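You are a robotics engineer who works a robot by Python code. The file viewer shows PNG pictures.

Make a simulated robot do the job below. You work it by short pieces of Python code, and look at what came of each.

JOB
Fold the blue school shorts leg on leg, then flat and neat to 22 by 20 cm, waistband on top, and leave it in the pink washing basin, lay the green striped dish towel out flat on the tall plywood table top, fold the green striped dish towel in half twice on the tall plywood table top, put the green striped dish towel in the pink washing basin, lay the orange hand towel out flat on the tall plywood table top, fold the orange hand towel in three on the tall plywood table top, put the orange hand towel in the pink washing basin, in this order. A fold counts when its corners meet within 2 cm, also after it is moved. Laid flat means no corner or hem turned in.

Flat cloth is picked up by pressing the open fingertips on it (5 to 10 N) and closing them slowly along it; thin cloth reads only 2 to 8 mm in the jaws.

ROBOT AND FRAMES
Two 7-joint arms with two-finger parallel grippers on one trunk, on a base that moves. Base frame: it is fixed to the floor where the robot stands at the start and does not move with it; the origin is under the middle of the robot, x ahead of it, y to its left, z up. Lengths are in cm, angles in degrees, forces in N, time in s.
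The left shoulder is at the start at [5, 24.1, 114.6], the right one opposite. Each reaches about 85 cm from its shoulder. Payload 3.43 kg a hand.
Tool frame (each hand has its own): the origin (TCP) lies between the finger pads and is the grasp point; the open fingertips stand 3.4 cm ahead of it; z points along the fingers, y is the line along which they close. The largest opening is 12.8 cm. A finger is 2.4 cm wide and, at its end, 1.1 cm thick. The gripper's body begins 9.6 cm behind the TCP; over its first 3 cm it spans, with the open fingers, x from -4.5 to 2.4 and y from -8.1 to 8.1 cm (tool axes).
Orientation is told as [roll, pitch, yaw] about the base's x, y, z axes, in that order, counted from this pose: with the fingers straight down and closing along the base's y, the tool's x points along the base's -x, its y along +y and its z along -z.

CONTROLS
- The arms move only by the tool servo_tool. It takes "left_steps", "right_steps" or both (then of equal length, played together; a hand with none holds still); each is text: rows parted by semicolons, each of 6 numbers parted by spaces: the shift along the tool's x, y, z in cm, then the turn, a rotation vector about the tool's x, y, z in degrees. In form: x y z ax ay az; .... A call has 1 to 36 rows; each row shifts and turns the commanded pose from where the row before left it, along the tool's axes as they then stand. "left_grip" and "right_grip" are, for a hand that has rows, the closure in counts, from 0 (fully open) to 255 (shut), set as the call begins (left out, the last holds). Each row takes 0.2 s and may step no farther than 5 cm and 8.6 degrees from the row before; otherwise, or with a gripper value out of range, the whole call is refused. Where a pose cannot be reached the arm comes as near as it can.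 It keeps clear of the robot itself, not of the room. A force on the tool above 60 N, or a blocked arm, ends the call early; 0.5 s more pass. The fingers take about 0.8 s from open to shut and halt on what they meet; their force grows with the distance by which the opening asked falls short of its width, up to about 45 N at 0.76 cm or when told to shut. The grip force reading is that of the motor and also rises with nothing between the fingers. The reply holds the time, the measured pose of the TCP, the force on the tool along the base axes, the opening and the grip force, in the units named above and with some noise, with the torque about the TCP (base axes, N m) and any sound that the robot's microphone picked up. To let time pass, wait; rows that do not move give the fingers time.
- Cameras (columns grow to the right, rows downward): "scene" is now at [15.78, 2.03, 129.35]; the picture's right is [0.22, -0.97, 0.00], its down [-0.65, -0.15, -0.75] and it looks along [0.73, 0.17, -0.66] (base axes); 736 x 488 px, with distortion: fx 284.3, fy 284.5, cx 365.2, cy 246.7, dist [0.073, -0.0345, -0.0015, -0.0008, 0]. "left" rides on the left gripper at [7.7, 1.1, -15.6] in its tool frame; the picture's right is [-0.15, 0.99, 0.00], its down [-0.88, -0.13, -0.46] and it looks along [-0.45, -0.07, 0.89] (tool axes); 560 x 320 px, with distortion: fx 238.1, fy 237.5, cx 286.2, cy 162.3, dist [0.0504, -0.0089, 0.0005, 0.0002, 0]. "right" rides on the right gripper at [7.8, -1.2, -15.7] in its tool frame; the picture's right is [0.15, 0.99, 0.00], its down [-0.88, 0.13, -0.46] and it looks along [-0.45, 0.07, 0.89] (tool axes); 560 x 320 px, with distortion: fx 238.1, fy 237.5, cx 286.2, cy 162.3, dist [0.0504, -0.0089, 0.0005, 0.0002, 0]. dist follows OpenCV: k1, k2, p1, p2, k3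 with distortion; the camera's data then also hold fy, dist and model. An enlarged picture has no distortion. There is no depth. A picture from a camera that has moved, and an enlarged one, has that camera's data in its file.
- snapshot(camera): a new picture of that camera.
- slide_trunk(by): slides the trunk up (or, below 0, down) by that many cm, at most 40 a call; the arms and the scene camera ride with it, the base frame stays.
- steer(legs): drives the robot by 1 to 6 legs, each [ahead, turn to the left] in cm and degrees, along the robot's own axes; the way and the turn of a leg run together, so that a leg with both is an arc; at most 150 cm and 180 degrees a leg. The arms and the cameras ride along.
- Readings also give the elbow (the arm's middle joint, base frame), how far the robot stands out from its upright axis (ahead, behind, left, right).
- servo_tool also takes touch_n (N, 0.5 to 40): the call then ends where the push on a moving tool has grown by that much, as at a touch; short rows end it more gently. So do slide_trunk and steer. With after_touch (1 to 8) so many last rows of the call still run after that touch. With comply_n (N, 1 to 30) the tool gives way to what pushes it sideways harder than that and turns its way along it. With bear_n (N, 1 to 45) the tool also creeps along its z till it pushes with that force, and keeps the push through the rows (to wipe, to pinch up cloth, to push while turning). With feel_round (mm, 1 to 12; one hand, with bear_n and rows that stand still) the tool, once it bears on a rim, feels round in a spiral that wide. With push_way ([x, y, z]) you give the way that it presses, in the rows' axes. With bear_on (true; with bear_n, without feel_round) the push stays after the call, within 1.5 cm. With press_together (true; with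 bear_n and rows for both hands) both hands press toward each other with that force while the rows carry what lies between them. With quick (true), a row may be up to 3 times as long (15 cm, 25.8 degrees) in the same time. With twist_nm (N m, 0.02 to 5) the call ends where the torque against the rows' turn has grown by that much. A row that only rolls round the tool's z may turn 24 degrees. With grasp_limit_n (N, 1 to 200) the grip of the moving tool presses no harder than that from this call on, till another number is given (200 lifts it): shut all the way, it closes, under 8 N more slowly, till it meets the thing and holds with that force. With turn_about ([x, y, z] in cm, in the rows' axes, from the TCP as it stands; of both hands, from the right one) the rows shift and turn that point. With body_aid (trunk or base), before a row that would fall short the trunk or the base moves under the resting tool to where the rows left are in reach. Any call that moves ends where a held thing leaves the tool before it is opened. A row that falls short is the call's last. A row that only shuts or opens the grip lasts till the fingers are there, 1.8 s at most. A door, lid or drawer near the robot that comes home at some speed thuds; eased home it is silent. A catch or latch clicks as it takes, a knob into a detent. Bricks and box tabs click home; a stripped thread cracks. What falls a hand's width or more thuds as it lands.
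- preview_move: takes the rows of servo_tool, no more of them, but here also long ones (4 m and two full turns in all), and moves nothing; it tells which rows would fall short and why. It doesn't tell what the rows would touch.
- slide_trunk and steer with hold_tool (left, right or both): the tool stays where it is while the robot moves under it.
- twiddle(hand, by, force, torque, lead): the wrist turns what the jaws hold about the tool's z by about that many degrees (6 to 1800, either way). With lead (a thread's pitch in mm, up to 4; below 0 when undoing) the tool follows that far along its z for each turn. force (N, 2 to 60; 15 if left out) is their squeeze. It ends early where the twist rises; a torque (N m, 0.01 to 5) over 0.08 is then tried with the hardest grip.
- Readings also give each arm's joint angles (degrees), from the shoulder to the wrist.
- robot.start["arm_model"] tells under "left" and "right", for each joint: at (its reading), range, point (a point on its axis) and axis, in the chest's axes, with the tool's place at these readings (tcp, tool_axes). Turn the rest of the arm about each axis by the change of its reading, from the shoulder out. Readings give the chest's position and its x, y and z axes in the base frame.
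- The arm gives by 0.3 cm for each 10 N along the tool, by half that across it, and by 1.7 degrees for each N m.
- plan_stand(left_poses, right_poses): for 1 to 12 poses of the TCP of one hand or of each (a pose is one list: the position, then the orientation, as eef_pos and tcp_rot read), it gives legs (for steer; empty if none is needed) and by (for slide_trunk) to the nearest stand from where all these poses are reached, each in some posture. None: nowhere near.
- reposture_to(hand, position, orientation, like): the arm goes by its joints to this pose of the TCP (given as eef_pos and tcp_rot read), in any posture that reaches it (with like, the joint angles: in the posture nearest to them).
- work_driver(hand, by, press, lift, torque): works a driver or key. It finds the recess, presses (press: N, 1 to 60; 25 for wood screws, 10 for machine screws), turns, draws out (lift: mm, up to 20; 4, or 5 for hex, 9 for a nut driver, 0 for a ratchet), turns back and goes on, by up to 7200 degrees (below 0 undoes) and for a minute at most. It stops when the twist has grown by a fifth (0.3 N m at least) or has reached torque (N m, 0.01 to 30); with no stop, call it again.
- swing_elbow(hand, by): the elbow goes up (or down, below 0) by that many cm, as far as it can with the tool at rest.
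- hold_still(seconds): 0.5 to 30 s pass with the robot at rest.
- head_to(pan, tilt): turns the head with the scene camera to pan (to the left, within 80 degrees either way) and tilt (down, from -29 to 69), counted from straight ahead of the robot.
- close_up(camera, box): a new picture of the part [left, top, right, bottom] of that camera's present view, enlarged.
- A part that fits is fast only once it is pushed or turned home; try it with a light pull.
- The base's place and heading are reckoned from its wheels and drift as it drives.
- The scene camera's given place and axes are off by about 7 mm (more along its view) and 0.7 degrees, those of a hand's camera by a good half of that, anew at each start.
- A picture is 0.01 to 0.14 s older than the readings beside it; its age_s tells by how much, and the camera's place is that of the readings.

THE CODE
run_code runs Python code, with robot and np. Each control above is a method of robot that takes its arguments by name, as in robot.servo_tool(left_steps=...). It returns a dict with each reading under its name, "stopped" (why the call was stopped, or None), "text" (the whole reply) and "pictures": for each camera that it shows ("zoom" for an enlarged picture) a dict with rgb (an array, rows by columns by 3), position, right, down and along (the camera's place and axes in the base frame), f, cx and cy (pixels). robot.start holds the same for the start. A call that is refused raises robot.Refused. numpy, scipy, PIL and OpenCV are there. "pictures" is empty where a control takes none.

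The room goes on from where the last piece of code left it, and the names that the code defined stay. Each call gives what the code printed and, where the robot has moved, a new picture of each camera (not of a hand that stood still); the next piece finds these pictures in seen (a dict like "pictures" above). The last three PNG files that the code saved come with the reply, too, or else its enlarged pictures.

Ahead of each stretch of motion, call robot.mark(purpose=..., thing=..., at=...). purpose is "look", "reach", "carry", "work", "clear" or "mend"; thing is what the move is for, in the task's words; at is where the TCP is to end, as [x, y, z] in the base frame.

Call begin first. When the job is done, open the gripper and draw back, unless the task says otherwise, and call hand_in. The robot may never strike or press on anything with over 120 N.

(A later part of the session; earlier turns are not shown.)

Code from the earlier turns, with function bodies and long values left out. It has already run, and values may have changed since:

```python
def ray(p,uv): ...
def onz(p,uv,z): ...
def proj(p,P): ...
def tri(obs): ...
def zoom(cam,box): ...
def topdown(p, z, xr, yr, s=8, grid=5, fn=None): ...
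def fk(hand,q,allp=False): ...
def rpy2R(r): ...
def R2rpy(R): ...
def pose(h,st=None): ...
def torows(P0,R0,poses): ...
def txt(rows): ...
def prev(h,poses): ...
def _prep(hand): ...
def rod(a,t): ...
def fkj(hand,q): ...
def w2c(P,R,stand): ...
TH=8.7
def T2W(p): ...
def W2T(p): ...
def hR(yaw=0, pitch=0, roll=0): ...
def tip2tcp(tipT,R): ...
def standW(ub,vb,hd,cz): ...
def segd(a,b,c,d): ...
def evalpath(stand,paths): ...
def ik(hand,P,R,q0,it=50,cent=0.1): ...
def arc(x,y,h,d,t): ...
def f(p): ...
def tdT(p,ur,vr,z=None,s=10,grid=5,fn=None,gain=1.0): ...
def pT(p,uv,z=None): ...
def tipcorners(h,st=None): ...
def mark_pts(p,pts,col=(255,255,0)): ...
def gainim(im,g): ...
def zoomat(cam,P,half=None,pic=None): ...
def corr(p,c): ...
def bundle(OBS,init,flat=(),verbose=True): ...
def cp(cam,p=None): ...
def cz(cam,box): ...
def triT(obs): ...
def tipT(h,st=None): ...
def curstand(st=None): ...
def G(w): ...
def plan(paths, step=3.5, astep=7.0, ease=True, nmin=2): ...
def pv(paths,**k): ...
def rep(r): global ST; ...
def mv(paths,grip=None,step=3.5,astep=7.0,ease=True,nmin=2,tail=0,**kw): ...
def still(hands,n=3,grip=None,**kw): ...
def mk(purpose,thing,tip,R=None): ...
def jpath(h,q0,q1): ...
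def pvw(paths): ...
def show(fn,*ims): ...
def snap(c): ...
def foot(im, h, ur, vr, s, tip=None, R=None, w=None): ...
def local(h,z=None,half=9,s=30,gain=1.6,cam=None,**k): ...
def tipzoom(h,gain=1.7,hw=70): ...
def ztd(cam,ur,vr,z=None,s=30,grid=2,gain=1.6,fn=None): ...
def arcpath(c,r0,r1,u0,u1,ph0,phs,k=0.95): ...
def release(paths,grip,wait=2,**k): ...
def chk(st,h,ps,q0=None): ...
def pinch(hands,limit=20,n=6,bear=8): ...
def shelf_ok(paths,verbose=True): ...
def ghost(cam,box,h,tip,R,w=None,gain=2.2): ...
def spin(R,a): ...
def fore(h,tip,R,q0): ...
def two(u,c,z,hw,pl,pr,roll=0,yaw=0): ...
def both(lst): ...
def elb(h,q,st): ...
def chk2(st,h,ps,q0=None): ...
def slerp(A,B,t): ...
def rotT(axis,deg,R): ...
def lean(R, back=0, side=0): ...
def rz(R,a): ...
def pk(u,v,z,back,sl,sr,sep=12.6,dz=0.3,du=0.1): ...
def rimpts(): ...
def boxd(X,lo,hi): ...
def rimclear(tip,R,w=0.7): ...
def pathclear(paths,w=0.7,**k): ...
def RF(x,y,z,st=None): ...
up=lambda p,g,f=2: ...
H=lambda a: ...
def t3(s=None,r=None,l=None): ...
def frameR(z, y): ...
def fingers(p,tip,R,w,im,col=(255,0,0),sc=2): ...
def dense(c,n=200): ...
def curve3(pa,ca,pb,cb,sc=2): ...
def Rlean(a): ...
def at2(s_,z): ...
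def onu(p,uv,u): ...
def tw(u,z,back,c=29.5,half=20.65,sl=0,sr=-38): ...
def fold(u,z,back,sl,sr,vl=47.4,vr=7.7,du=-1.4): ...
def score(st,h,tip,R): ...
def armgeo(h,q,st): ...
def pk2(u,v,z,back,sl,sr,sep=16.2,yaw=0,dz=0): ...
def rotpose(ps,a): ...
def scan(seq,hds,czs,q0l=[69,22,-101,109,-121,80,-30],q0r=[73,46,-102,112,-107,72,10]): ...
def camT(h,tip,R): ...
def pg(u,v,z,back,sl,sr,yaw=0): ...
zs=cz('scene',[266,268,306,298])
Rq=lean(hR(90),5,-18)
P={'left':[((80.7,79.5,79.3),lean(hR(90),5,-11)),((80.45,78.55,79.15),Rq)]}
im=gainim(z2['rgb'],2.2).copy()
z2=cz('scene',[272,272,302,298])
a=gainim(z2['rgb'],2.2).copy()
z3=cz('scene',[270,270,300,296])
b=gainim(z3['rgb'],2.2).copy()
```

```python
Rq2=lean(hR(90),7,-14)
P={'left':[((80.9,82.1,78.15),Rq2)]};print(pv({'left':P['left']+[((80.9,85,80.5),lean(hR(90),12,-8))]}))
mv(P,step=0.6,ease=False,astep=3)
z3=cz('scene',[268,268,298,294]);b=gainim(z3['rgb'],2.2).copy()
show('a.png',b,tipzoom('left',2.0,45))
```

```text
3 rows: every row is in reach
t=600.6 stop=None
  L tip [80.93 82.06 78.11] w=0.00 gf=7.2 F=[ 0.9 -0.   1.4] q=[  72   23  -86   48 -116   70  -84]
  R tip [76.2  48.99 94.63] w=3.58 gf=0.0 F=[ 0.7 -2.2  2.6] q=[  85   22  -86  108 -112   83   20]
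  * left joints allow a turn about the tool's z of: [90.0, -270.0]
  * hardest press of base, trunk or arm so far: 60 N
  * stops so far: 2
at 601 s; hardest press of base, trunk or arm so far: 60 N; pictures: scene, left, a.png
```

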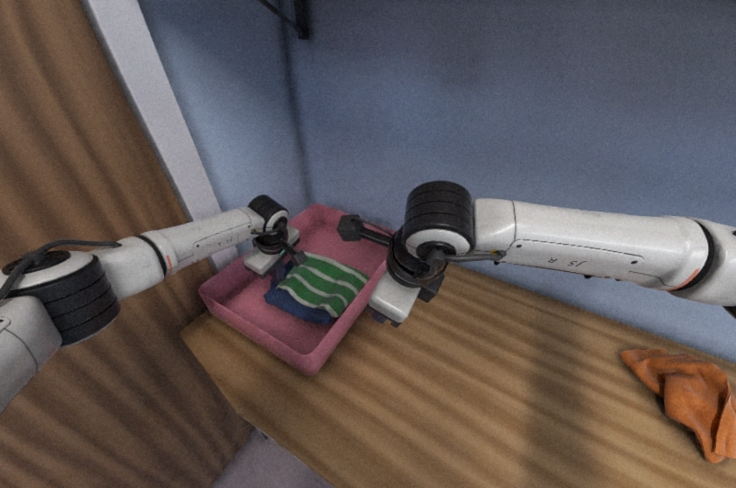

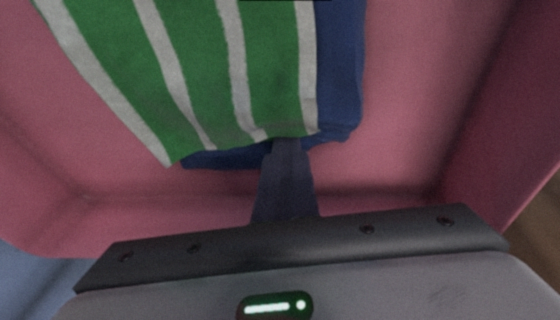

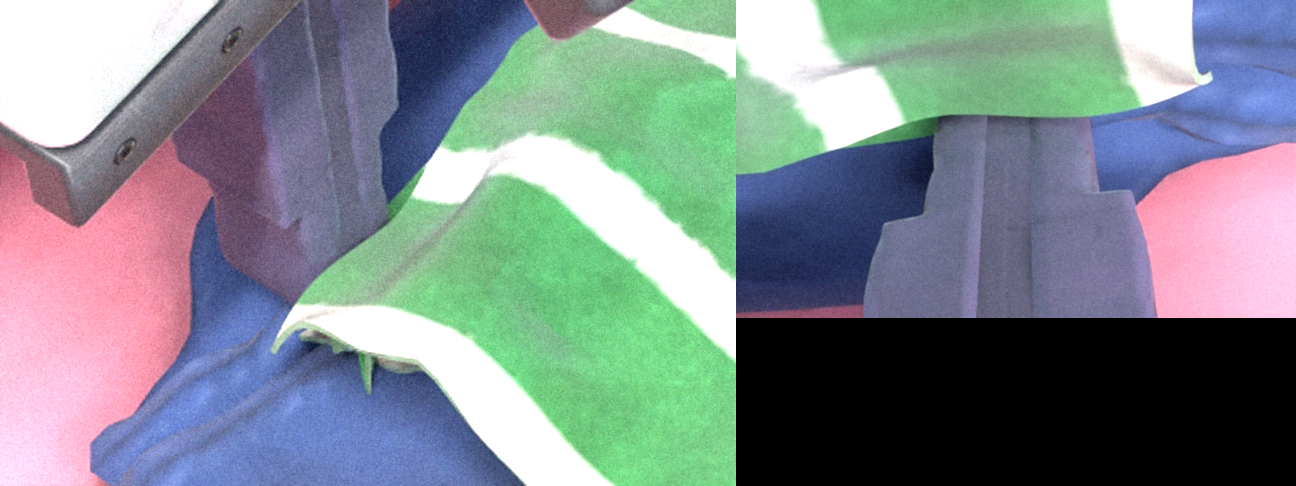

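```python
for nm,px in (('top',(273,352)),('bottom',(300,335)),('green',(368,393)),('green2',(335,351))):
    print(nm,[pT(z3,px,z)[0].tolist() for z in (77.7,78.2,78.7,79.2)])
z4=cz('scene',[276,277,290,288]);show('a.png',gainim(z4['rgb'],2.4))
```

```text
top [[78.96, 81.22, 77.7], [78.69, 80.84, 78.2], [78.42, 80.46, 78.7], [78.15, 80.07, 79.2]]
bottom [[79.52, 81.08, 77.7], [79.24, 80.69, 78.2], [78.97, 80.31, 78.7], [78.69, 79.93, 79.2]]
green [[79.1, 79.06, 77.7], [78.83, 78.7, 78.2], [78.56, 78.33, 78.7], [78.29, 77.97, 79.2]]
green2 [[79.55, 80.26, 77.7], [79.28, 79.88, 78.2], [79.0, 79.51, 78.7], [78.73, 79.14, 79.2]]
at 601 s; hardest press of base, trunk or arm so far: 60 N; pictures: a.png
```

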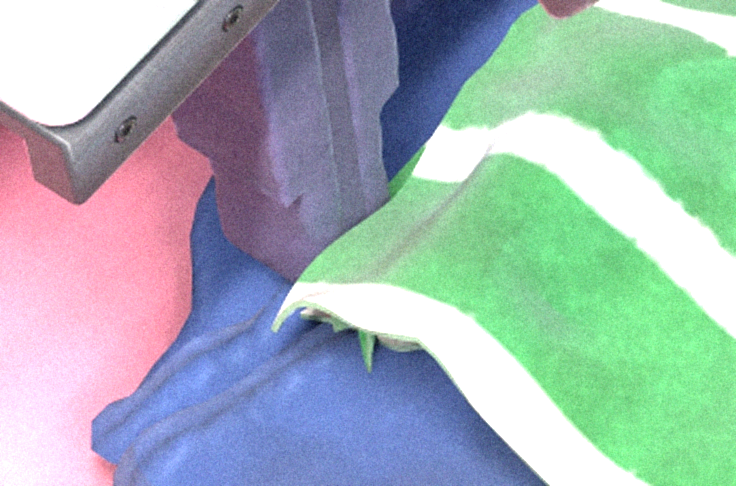

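```python
P={'left':[((80.9,81.9,78.9),Rq2),((80.9,80.9,80.2),Rq2),((80.9,80.5,81.6),Rq2)]}
mv(P,step=0.7,astep=3)
z3=cz('scene',[268,268,304,298]);b=gainim(z3['rgb'],2.2).copy()
show('a.png',b,tipzoom('left',2.0,45))
```

```text
t=602.5 stop=None
  L tip [80.95 80.61 81.62] w=0.00 gf=7.7 F=[-1.2  0.6  0. ] q=[  74   25  -85   55 -115   75  -81]
  R tip [76.19 49.   94.63] w=3.58 gf=0.1 F=[ 0.7 -2.1  2.6] q=[  85   22  -86  108 -112   83   20]
  * left joints allow a turn about the tool's z of: [90.0, -270.0]
  * hardest press of base, trunk or arm so far: 60 N
  * stops so far: 2
at 603 s; hardest press of base, trunk or arm so far: 60 N; pictures: scene, left, a.png
```

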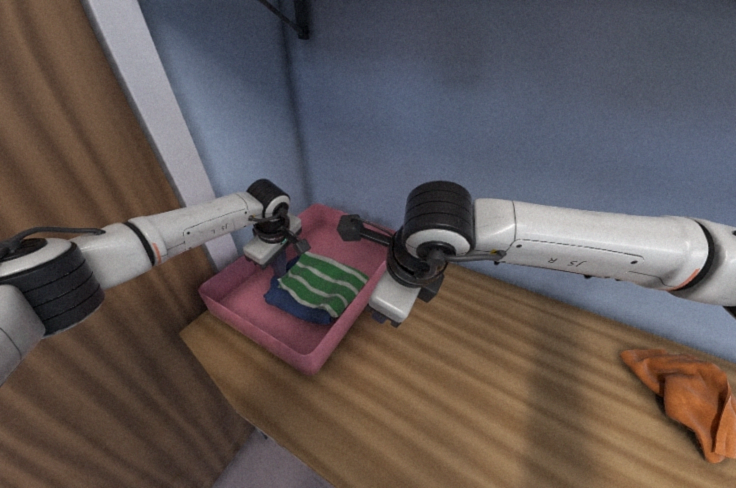

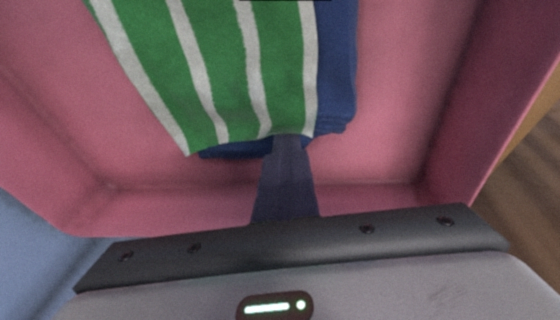

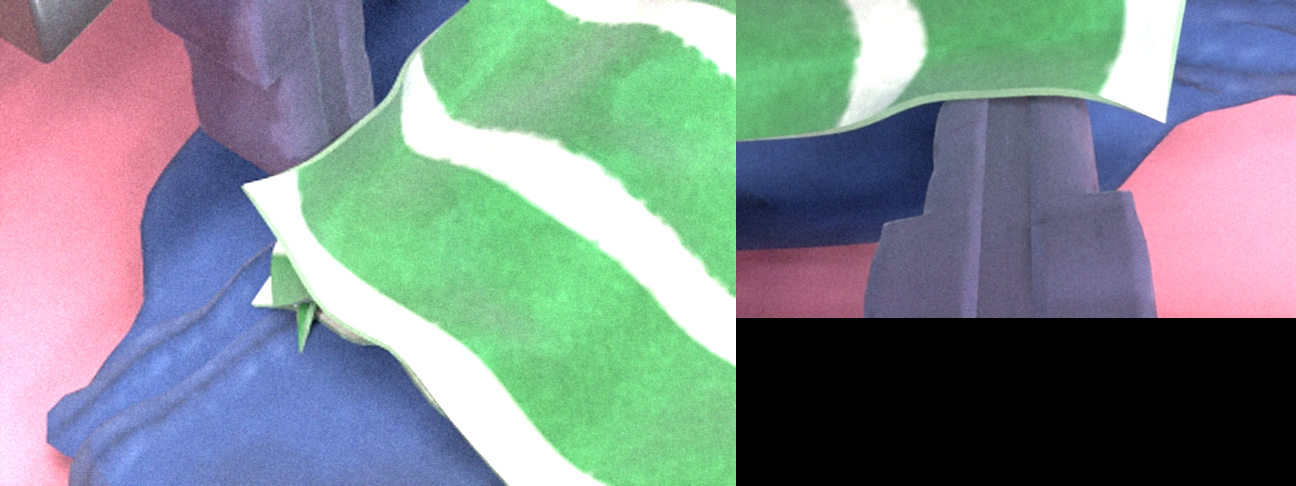

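```python
for nm,px in (('bottom',(251,304)),('second',(272,308)),('third',(301,352))):
    print(nm,[pT(z3,px,z)[0].tolist() for z in (77.9,78.2,78.5)])
P={'left':[((80.8,82.6,80.9),Rq2),((80.6,82.9,79.2),Rq2),((80.5,81.5,79.0),Rq),((80.45,78.6,79.1),Rq)]}
print(pv(P))
mv(P,step=0.8,astep=3)
z3=cz('scene',[274,272,304,298]);b=gainim(z3['rgb'],2.2).copy()
fingers(z3,tipT('left'),pose('left')[1],0.0,b,sc=1)
show('a.png',b,tipzoom('left',2.0,45))
```

```text
bottom [[79.39, 81.04, 77.9], [79.23, 80.82, 78.2], [79.06, 80.59, 78.5]]
second [[79.51, 80.65, 77.9], [79.35, 80.42, 78.2], [79.18, 80.19, 78.5]]
third [[78.99, 79.47, 77.9], [78.83, 79.25, 78.2], [78.66, 79.03, 78.5]]
4 rows: every row is in reach
t=605.2 stop=None
  L tip [80.39 78.56 79.15] w=0.00 gf=7.8 F=[0.5 1.2 0.1] q=[  73   22  -89   56 -120   76  -74]
  R tip [76.19 49.   94.63] w=3.58 gf=0.1 F=[ 0.7 -2.2  2.6] q=[  85   21  -86  108 -112   83   20]
  * left joints allow a turn about the tool's z of: [100.0, -260.0]
  * hardest press of base, trunk or arm so far: 60 N
  * stops so far: 2
at 605 s; hardest press of base, trunk or arm so far: 60 N; pictures: scene, left, a.png
```

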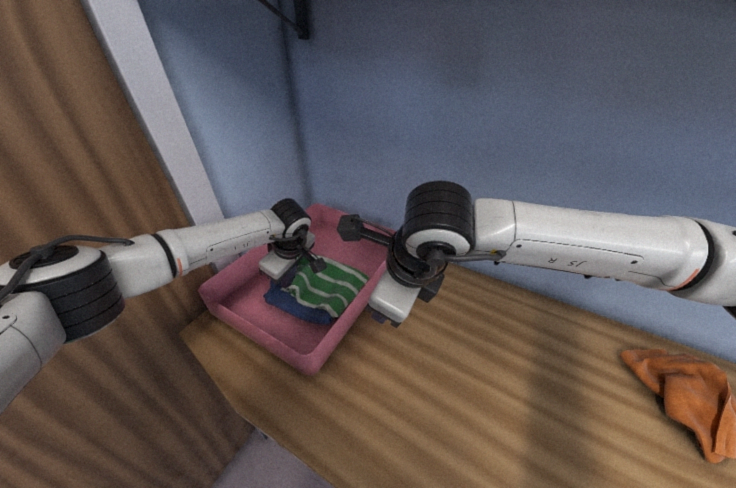

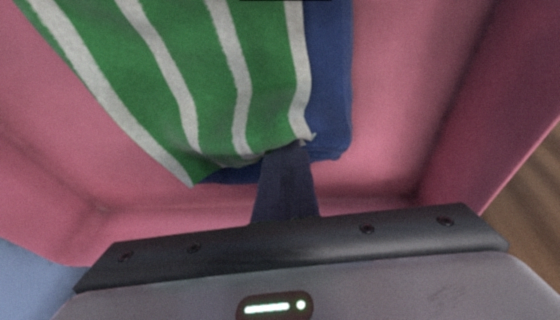

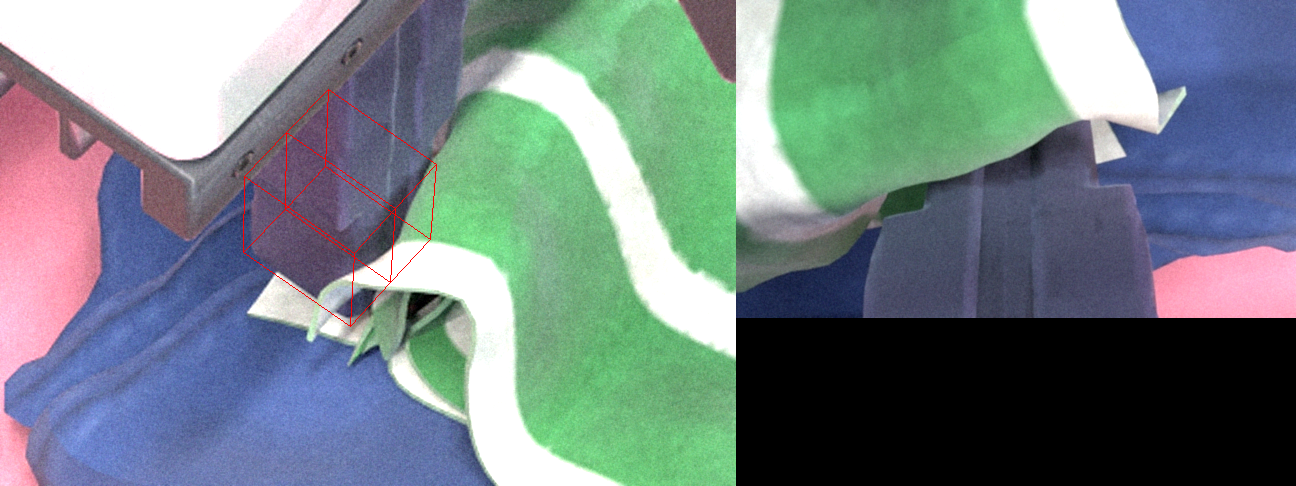

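```python
P={'left':[((80.6,78.5,79.9),Rq),((81.4,78.5,79.9),Rq),((81.4,78.5,78.3),Rq)]}
mv(P,step=0.6,astep=3)
z3=cz('scene',[274,272,304,298]);a=gainim(z3['rgb'],2.2).copy()
mv({'left':[((81.4,80.9,78.25),Rq)]},step=0.6,ease=False)
z3=cz('scene',[270,270,300,296]);b=gainim(z3['rgb'],2.2).copy()
show('a.png',a,b);show('b.png',tipzoom('left',2.0,45))
```

```text
t=606.9 stop=None
  L tip [81.45 78.48 78.34] w=0.00 gf=8.0 F=[-1.9  0.9  1. ] q=[  72   19  -89   51 -119   74  -76]
  R tip [76.19 49.   94.63] w=3.58 gf=0.1 F=[ 0.7 -2.2  2.5] q=[  85   21  -86  108 -112   83   20]
  * left joints allow a turn about the tool's z of: [100.0, -260.0]
  * hardest press of base, trunk or arm so far: 60 N
  * stops so far: 2
t=608.3 stop=None
  L tip [81.39 80.89 78.15] w=0.00 gf=7.3 F=[-2.1  1.8  0.9] q=[  72   19  -89   46 -118   72  -81]
  R tip [76.19 49.   94.63] w=3.58 gf=0.1 F=[ 0.7 -2.1  2.6] q=[  85   22  -86  108 -112   83   20]
  * left joints allow a turn about the tool's z of: [90.0, -270.0]
  * hardest press of base, trunk or arm so far: 60 N
  * stops so far: 2
at 608 s; hardest press of base, trunk or arm so far: 60 N; pictures: scene, left, a.png, b.png
```

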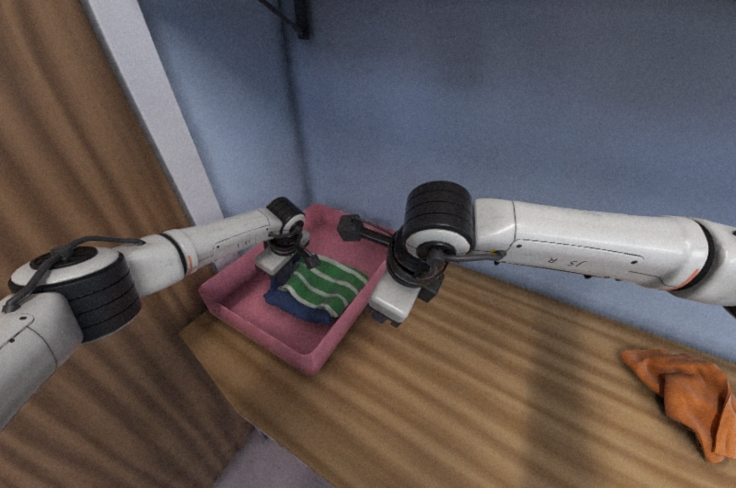

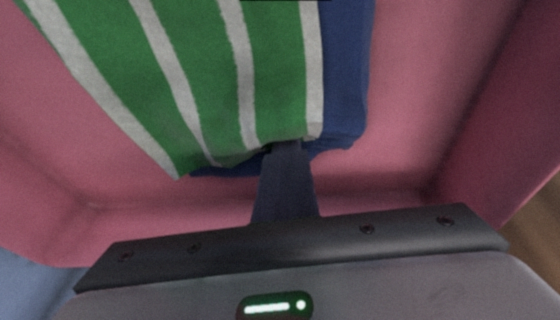

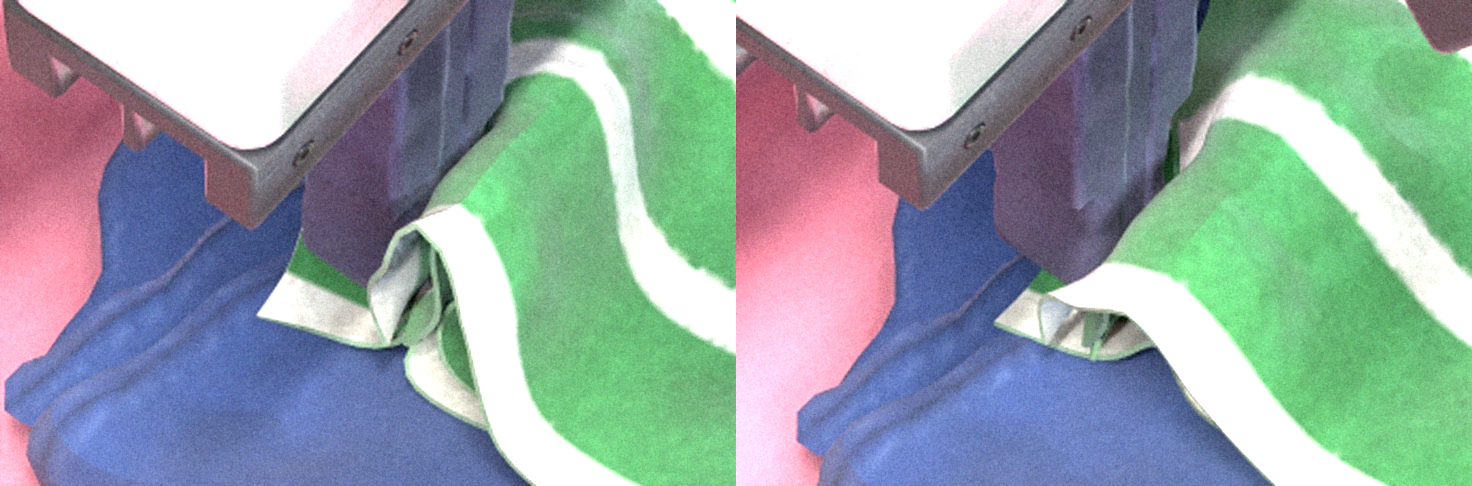

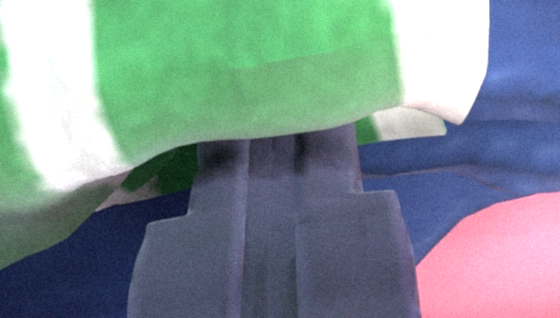

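```python
print([pT(z3,(258,323),z)[0].tolist() for z in (77.9,78.2,78.5)])
zl=cz('left',[260,110,340,165]);
mv({'left':[((81.4,81.6,78.05),Rq)]},step=0.5,ease=False)
P={'left':[((81.4,81.5,79.0),Rq),((81.4,81.4,80.8),lean(hR(90),6,-12))]}
mv(P,step=0.7,astep=3)
z3=cz('scene',[268,268,300,296]);b=gainim(z3['rgb'],2.2).copy()
show('a.png',b,tipzoom('left',2.0,45))
```

```text
[[78.99, 80.85, 77.9], [78.83, 80.62, 78.2], [78.67, 80.4, 78.5]]
t=609.2 stop=None
  L tip [81.37 81.57 78.07] w=0.00 gf=7.1 F=[-0.9  0.5  1.1] q=[  72   19  -88   45 -118   72  -82]
  R tip [76.19 48.99 94.63] w=3.58 gf=0.2 F=[ 0.7 -2.2  2.6] q=[  85   21  -86  108 -112   83   20]
  * left joints allow a turn about the tool's z of: [90.0, -270.0]
  * hardest press of base, trunk or arm so far: 60 N
  * stops so far: 2
t=610.5 stop=None
  L tip [81.44 81.45 80.77] w=0.00 gf=8.0 F=[-1.9  0.9 -0.1] q=[  74   23  -85   48 -113   74  -86]
  R tip [76.18 49.   94.63] w=3.58 gf=0.1 F=[ 0.7 -2.1  2.6] q=[  85   22  -86  108 -112   83   20]
  * left joints allow a turn about the tool's z of: [80.0, -270.0]
  * hardest press of base, trunk or arm so far: 60 N
  * stops so far: 2
at 611 s; hardest press of base, trunk or arm so far: 60 N; pictures: scene, left, a.png
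```

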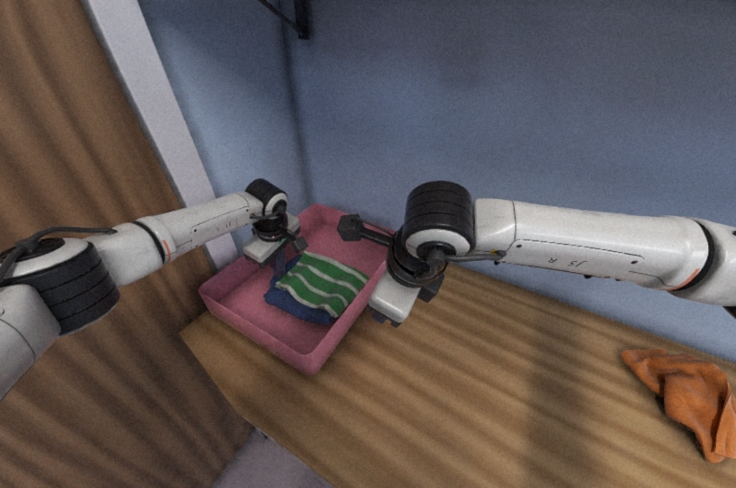

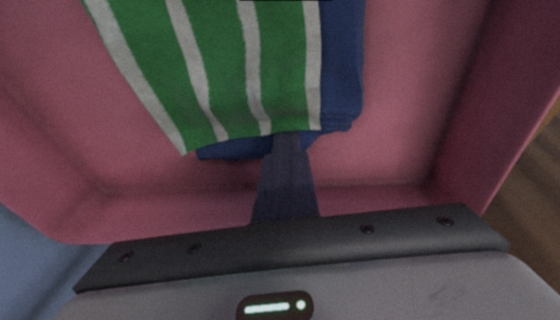

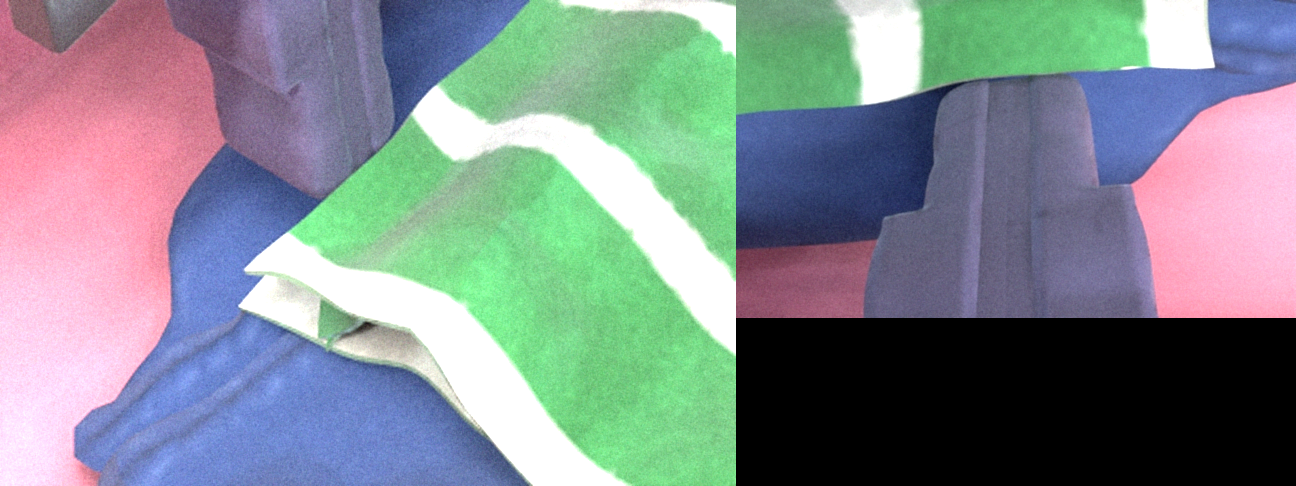

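```python
Rv=lean(hR(90),24,2)
P={'left':[((81.2,83,82),lean(hR(90),12,-6)),((78.8,85.0,84.5),Rv)]};print(pv(P),pathclear(P))
mv(P,step=1.8)
zs=cz('scene',[270,268,312,304]);zl=cz('left',[255,50,345,135])
show('a.png',gainim(zs['rgb'],2.1),gainim(zl['rgb'],2.0));print(W2T(zl['position']))
```

```text
5 rows: every row is in reach {'left': [np.float64(9.0), np.float64(8.0), np.float64(7.1), np.float64(6.3), np.float64(6.0)]}
t=611.9 stop=None
  L tip [78.83 84.99 84.49] w=0.00 gf=7.5 F=[-0.6 -0.6  0. ] q=[ 68  46 -73  66 -99  61 -99]
  R tip [76.19 48.99 94.63] w=3.58 gf=0.0 F=[ 0.1 -2.   0.7] q=[  85   22  -86  108 -112   83   20]
  * left joints allow a turn about the tool's z of: [70.0, -270.0]
  * hardest press of base, trunk or arm so far: 60 N
  * stops so far: 2
[ 69.71390408  77.62782637 102.28421052]
at 612 s; hardest press of base, trunk or arm so far: 60 N; pictures: scene, left, a.png
```

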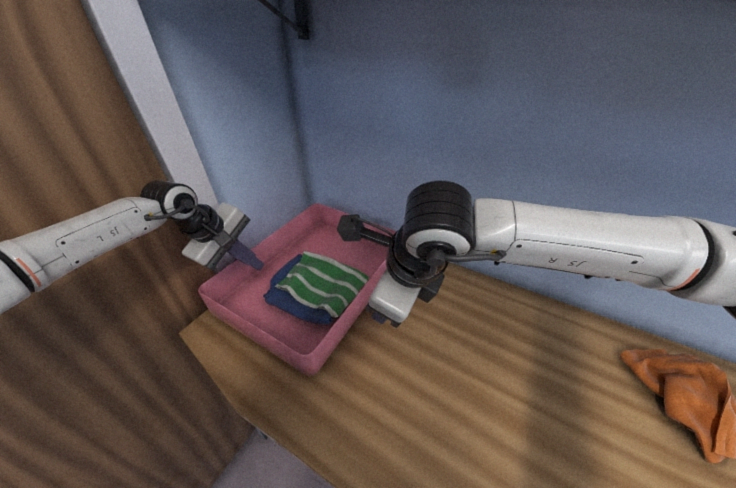

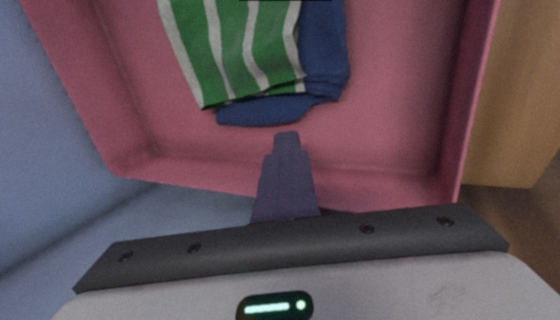

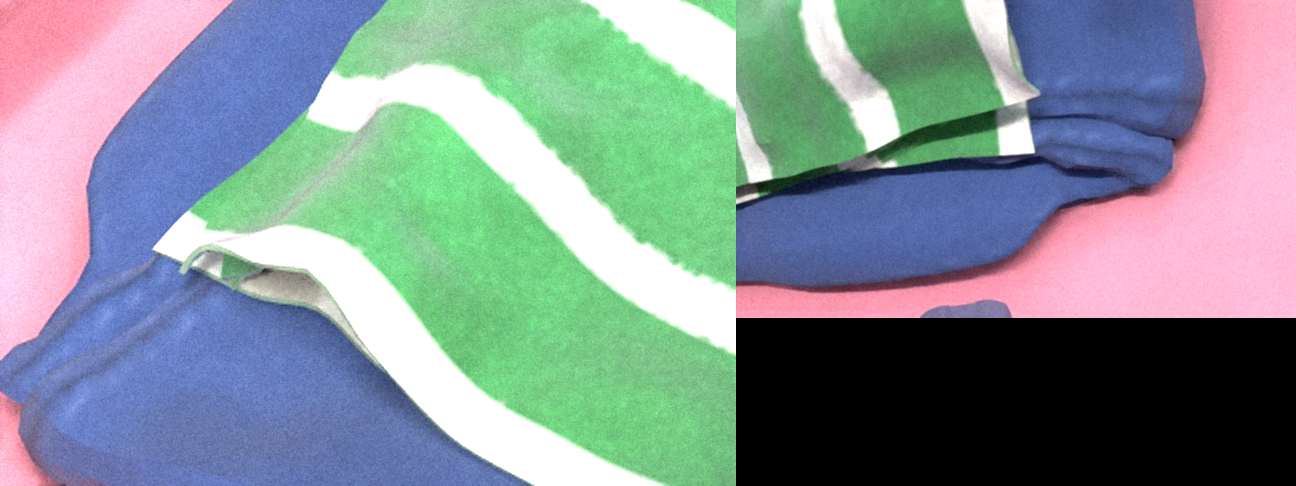

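```python
for nm,a,b in (('top',(183,274),(1040,95)),('bottom',(153,249),(1034,153))):
    print(nm,triT([(zs,a),(zl,(b[0]-736,b[1]))]))
for nm,px in (('second',(222,280)),('third',(236,290))):print(nm,[pT(zs,px,z)[0].tolist() for z in (78.1,78.4,78.7)])
print('top hem')
_=curve3(zs,[(200,248),(240,256),(275,267),(310,273),(340,310),(380,365)],zl,[(1038-736,94),(1022-736,75),(1008-736,40),(1002-736,0)],sc=1)
print('stripe')
_=curve3(zs,[(308,120),(355,131),(390,102),(430,108),(480,160)],zl,[(897-736,140),(890-736,98),(855-736,68),(840-736,35),(833-736,0)],sc=1)
show('a.png',gainim(zoom('scene',[276,278,292,291])['rgb'],2.4),gainim(zoom('left',[280,55,320,100])['rgb'],2.3))
```

```text
top (array([78.43, 80.08, 79.03]), array([0.01, 0.01]))
bottom (array([79.08, 81.68, 78.17]), array([0.01, 0.01]))
second [[79.2, 80.03, 78.1], [79.04, 79.81, 78.4], [78.87, 79.58, 78.7]]
third [[79.15, 79.62, 78.1], [78.98, 79.4, 78.4], [78.82, 79.18, 78.7]]
top hem
(200, 248) [78.44 79.36 80.19] [0. 0.]
(240, 256) [78.65 78.56 80.22] [0. 0.]
(275, 267) [78.74 77.82 80.21] [0.04 0.04]
(310, 273) [79.23 77.71 79.41] [0.2 0.2]
(340, 310) [79.85 77.84 77.68] [0.13 0.13]
(380, 365) [80.82 78.12 74.98] [0. 0.]
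stripe
(308, 120) [82.6  80.54 79.26] [0.06 0.06]
(355, 131) [82.81 79.59 79.17] [0. 0.]
(390, 102) [83.08 78.7  80.25] [0. 0.]
(430, 108) [83.16 77.71 80.54] [0. 0.]
(480, 160) [85.43 79.17 76.06] [0. 0.]
at 612 s; hardest press of base, trunk or arm so far: 60 N; pictures: a.png
```

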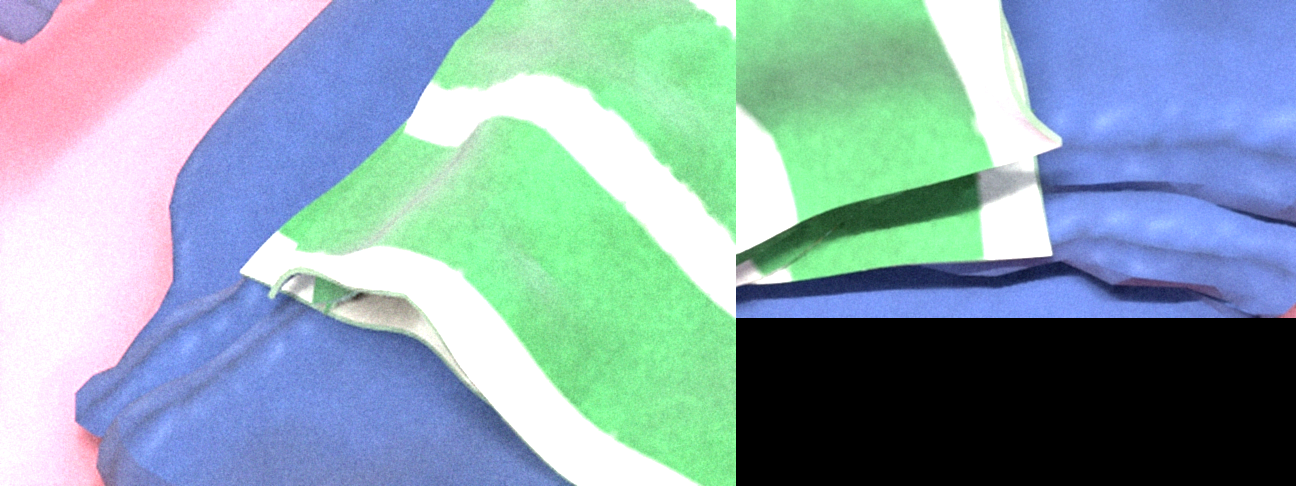

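```python
Rq3=lean(hR(90),8,-10)
P={'left':[((80.2,83.0,81.5),Rq3),((80.3,82.3,79.3),Rq3),((80.3,82.2,77.45),Rq3)]};print(pv(P))
mk('mend','green striped dish towel',(80.3,82.2,77.45),Rq3)
mv(P,step=1.0,astep=6)
zs=cz('scene',[270,270,302,298]);show('a.png',gainim(zs['rgb'],2.2),tipzoom('left',2.0,45))
```

```text
6 rows: every row is in reach
t=614.2 stop=None
  L tip [80.25 82.18 77.57] w=0.00 gf=7.8 F=[-0.5  0.5  2.6] q=[  70   26  -84   49 -112   69  -88]
  R tip [76.18 48.98 94.64] w=3.58 gf=0.0 F=[-0.2 -3.   0.9] q=[  85   22  -86  108 -112   83   20]
  * left joints allow a turn about the tool's z of: [80.0, -270.0]
  * hardest press of base, trunk or arm so far: 60 N
  * stops so far: 2
at 614 s; hardest press of base, trunk or arm so far: 60 N; pictures: scene, left, a.png
```

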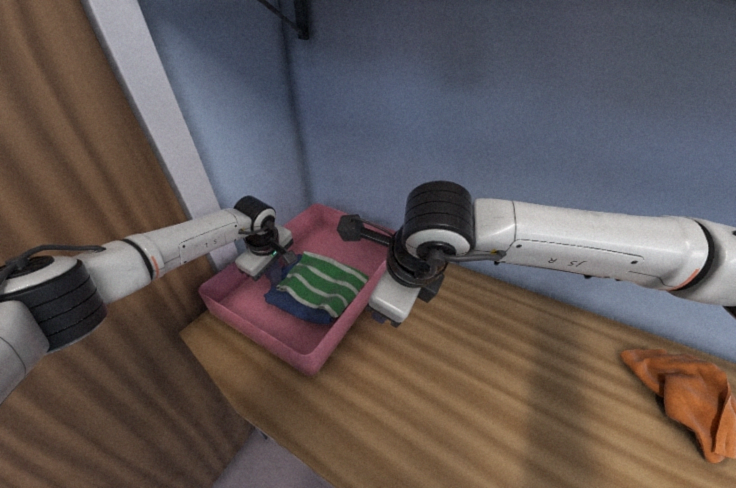

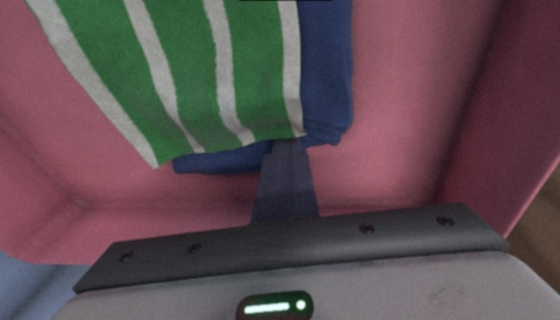

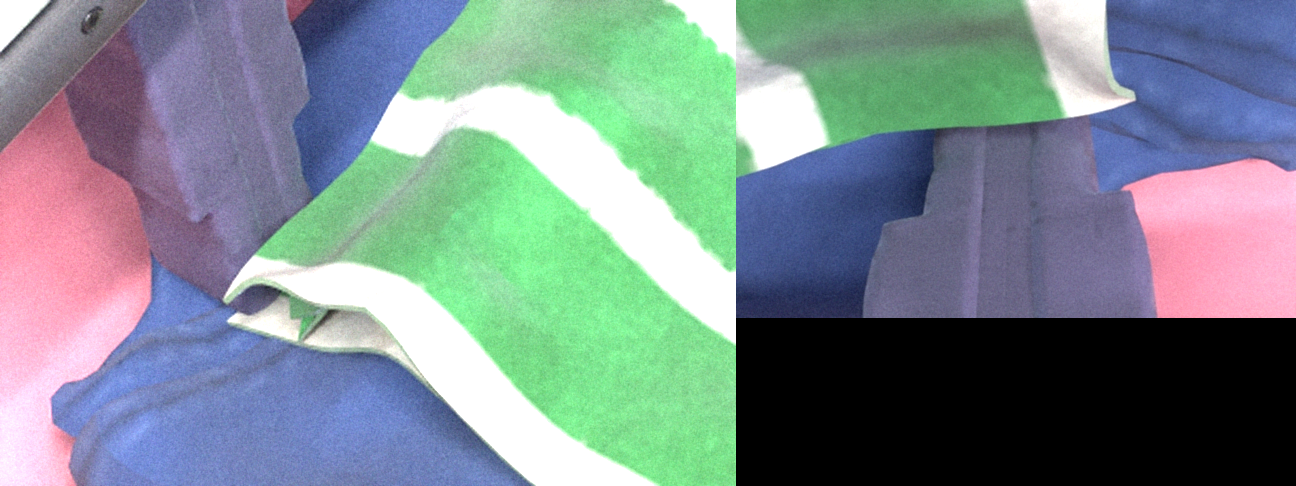

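```python
mv({'left':[((80.25,81.5,77.7),Rq3),((80.25,80.75,77.95),Rq3)]},step=0.5,ease=False)
a=gainim(zoom('scene',[270,270,302,298])['rgb'],2.2)
mv({'left':[((80.25,80.8,78.9),Rq3),((80.1,82.3,80.5),Rq3),((78.8,85.0,84.5),Rv)]},step=1.3)
zs=cz('scene',[272,272,302,298]);zl=cz('left',[265,55,325,115])
show('a.png',a);show('b.png',gainim(zs['rgb'],2.2),gainim(zl['rgb'],2.2))
```

```text
t=615.1 stop=None
  L tip [80.24 80.85 77.85] w=0.00 gf=7.6 F=[-0.1  2.9  1.2] q=[  70   26  -84   52 -113   70  -85]
  R tip [76.19 48.99 94.63] w=3.58 gf=0.0 F=[-0.2 -3.   0.9] q=[  85   22  -86  108 -112   83   20]
  * left joints allow a turn about the tool's z of: [90.0, -270.0]
  * hardest press of base, trunk or arm so far: 60 N
  * stops so far: 2
t=617.4 stop=None
  L tip [78.84 84.84 84.49] w=0.00 gf=6.6 F=[ 0.1  0.6 -1.4] q=[ 68  46 -74  66 -99  61 -98]
  R tip [76.21 48.98 94.62] w=3.58 gf=0.0 F=[ 0.6 -2.8  1.6] q=[  85   22  -86  108 -112   83   20]
  * left joints allow a turn about the tool's z of: [70.0, -270.0]
  * hardest press of base, trunk or arm so far: 60 N
  * stops so far: 2
at 617 s; hardest press of base, trunk or arm so far: 60 N; pictures: scene, left, a.png, b.png
```

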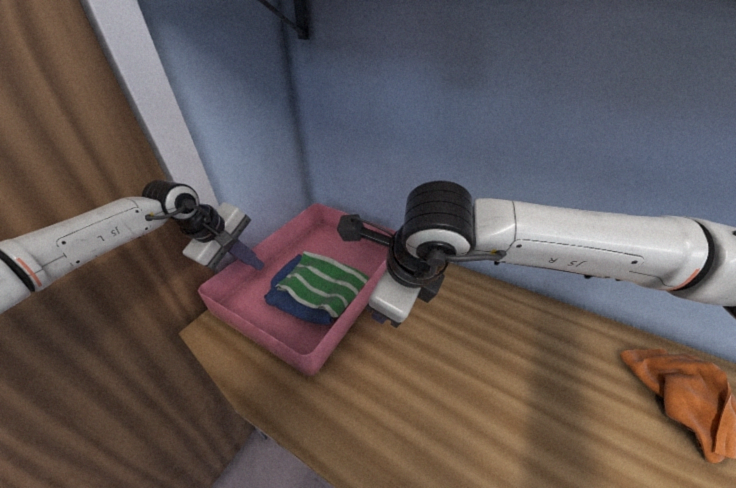

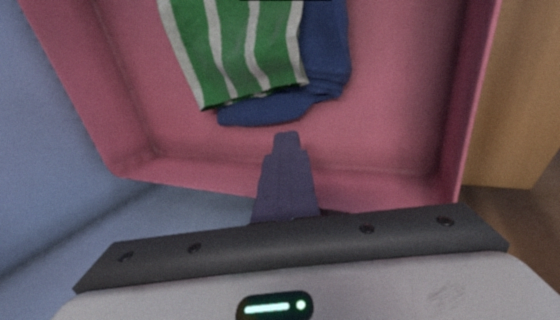

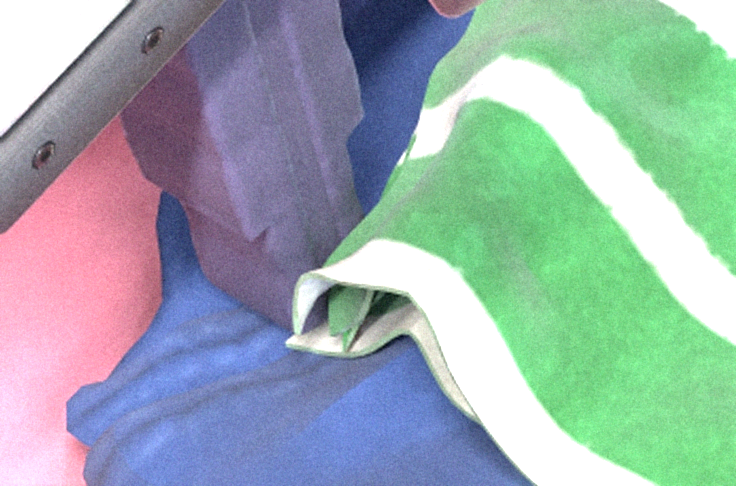

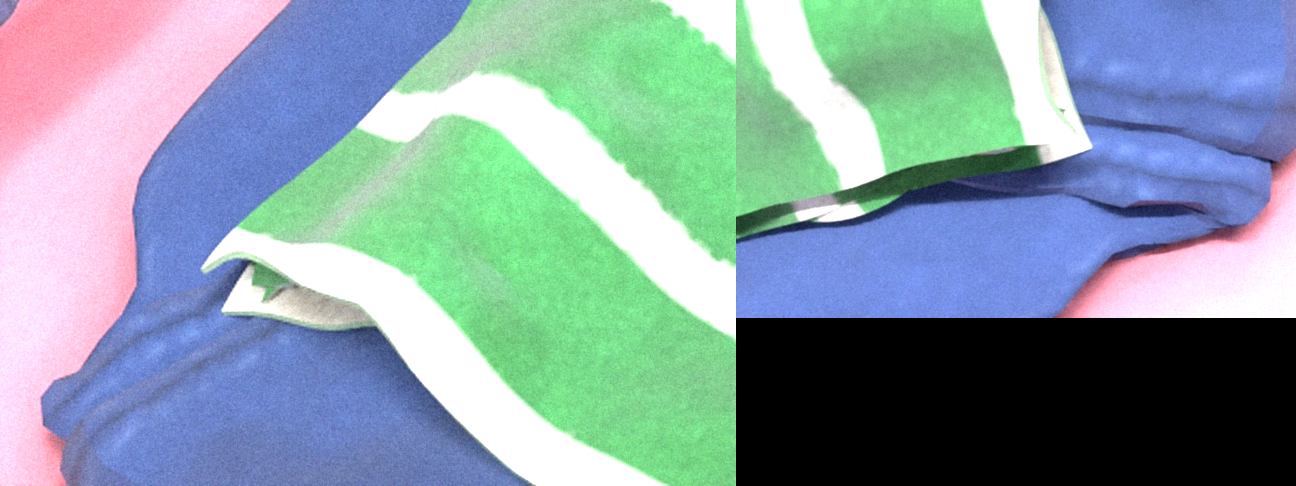

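```python
for nm,a,b in (('top',(202,270),(1081,149)),('bottom',(222,312),(1092,149)),('third',(266,300),(1076,131))):
    print(nm,triT([(zs,a),(zl,(b[0]-736,b[1]))]))
print('second',[pT(zs,(252,285),z)[0].tolist() for z in (78.2,78.6,79)])
zs2=cz('scene',[290,243,326,271]);zl2=cz('left',[185,85,245,130])
show('a.png',gainim(zs2['rgb'],2.0),gainim(zl2['rgb'],2.2))
show('b.png',ztd('scene',(70,98),(58,90),z=78.5,s=24,gain=2.0))
```

```text
top (array([78.38, 80.63, 79.27]), array([0.05, 0.05]))
bottom (array([78.73, 80.88, 77.62]), array([0.02, 0.02]))
third (array([79.25, 80.5 , 77.47]), array([0.19, 0.19]))
second [[79.2, 80.42, 78.2], [78.98, 80.11, 78.6], [78.76, 79.81, 79.0]]
at 617 s; hardest press of base, trunk or arm so far: 60 N; pictures: a.png, b.png
```

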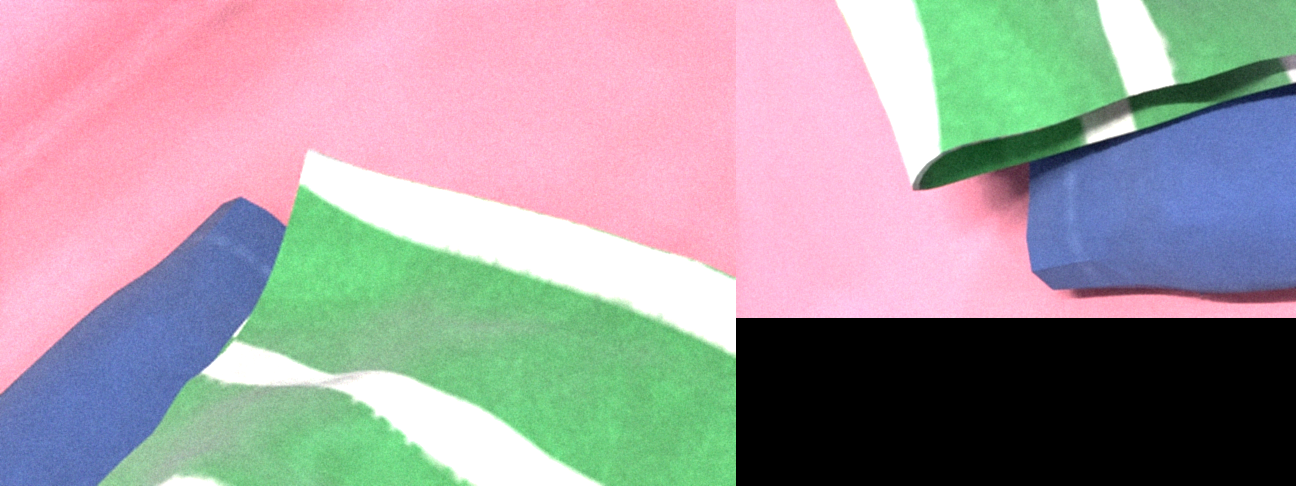

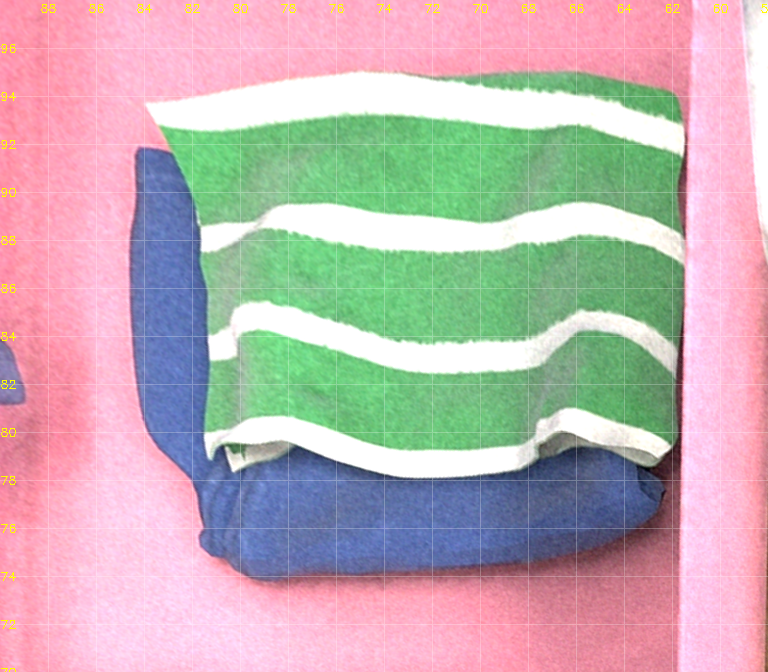

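```python
print('far upper',triT([(zs2,(310,150)),(zl2,(915-736,188))]))
hd=curstand()[2]-TH
hl=(RF(40,26,97),rz(lean(hR(60),10,0),hd));hr=(RF(40,-28,97),rz(lean(hR(0),8,0),hd))
print(hl[0],hr[0])
P={'left':[((76,81,93),lean(hR(90),20,0)),hl],'right':[((78,38,96.5),slerp(pose('right')[1],hr[1],0.4)),hr]}
print(pv(P),pathclear(P,w=3),shelf_ok(P))
```

```text
far upper (array([92.66, 82.81, 79.72]), array([0.04, 0.04]))
(np.float64(58.72373835935987), np.float64(69.21727617166482), np.float64(97.0)) (np.float64(81.67230157374287), np.float64(20.336160734356447), np.float64(97.0))
highest point under the shelf: 129.7
18 rows: every row is in reach {'left': [np.float64(6.4), np.float64(7.0), np.float64(8.0), np.float64(9.2), np.float64(10.4), np.float64(11.1), np.float64(11.2), np.float64(11.2), np.float64(11.2), np.float64(11.1), np.float64(11.1), np.float64(11.2), np.float64(11.6), np.float64(12.1), np.float64(12.9), np.float64(13.5), np.float64(14.0), np.float64(14.3)], 'right': [np.float64(14.6), np.float64(16.1), np.float64(17.6), np.float64(18.8), np.float64(20.0), np.float64(21.2), np.float64(22.4), np.float64(23.7), np.float64(25.1), np.float64(26.5), np.float64(28.0), np.float64(29.5), np.float64(31.1), np.float64(32.8), np.float64(34.3), np.float64(35.9), np.float64(37.5), np.float64(38.3)]} True
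at 617 s; hardest press of base, trunk or arm so far: 60 N; pictures: scene
```

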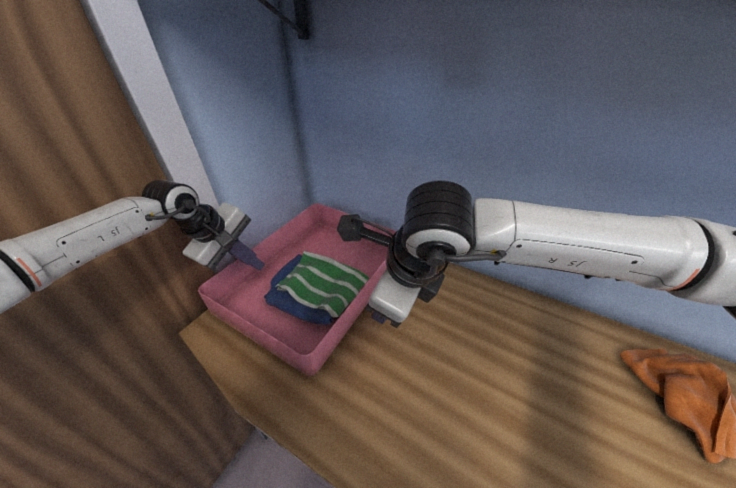

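```python
mk('clear','green striped dish towel',*hl)
mv(P,grip={'left':4.0},step=3.5,grasp_limit_n=200)
o0=cz('scene',[610,335,736,470])
mk('reach','orange hand towel',(90,-8,90))
rep(robot.steer(legs=[[0,-15-hd]]))
rep(robot.head_to(pan=-8,tilt=42))
gs=snap('scene');c=proj(gs,T2W([99,-8,78]))[0];print(c)
o1=cz('scene',[c[0]-70,c[1]-48,c[0]+70,c[1]+45])
show('a.png',gainim(o0['rgb'],1.5));show('b.png',gainim(o1['rgb'],1.5))
show('c.png',ztd('scene',(84,114),(-24,10),z=77,s=24,gain=1.5))
```

```text
t=621.5 stop=None
  L tip [58.66 69.36 97.1 ] w=4.00 gf=0.0 F=[ 0.5  1.  -1.2] q=[ 80  65 -72 128 -97  95 -59]
  R tip [81.62 20.34 96.9 ] w=3.58 gf=0.0 F=[-1.  -2.8  0.6] q=[  91   68  -86  126  -93   90 -122]
  * left joints allow a turn about the tool's z of: [110.0, -230.0]
  * right joints allow a turn about the tool's z of: [290.0, -50.0]
  * hardest press of base, trunk or arm so far: 60 N
  * stops so far: 2
t=624.0 stop=None
  L tip [79.16 42.99 97.11] w=4.00 gf=0.1 F=[ 0.8  1.3 -1.3] q=[ 80  65 -72 128 -97  95 -59]
  R tip [64.43 -9.07 96.9 ] w=3.58 gf=0.0 F=[-2.2 -0.9 -0.4] q=[  91   68  -86  126  -93   90 -122]
  * hardest press of base, trunk or arm so far: 60 N
  * stops so far: 2
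t=625.1 stop=None
  L tip [79.16 42.98 97.1 ] w=4.00 gf=0.0 F=[ 0.8  1.2 -1.3] q=[ 80  65 -72 128 -97  95 -59]
  R tip [64.43 -9.07 96.92] w=3.58 gf=0.0 F=[-2.3 -0.9 -0.2] q=[  91   68  -86  126  -93   90 -122]
  * hardest press of base, trunk or arm so far: 60 N
  * stops so far: 2
[393.25513619 263.90098625]
at 625 s; hardest press of base, trunk or arm so far: 60 N; pictures: scene, right, left, a.png, b.png, c.png
```

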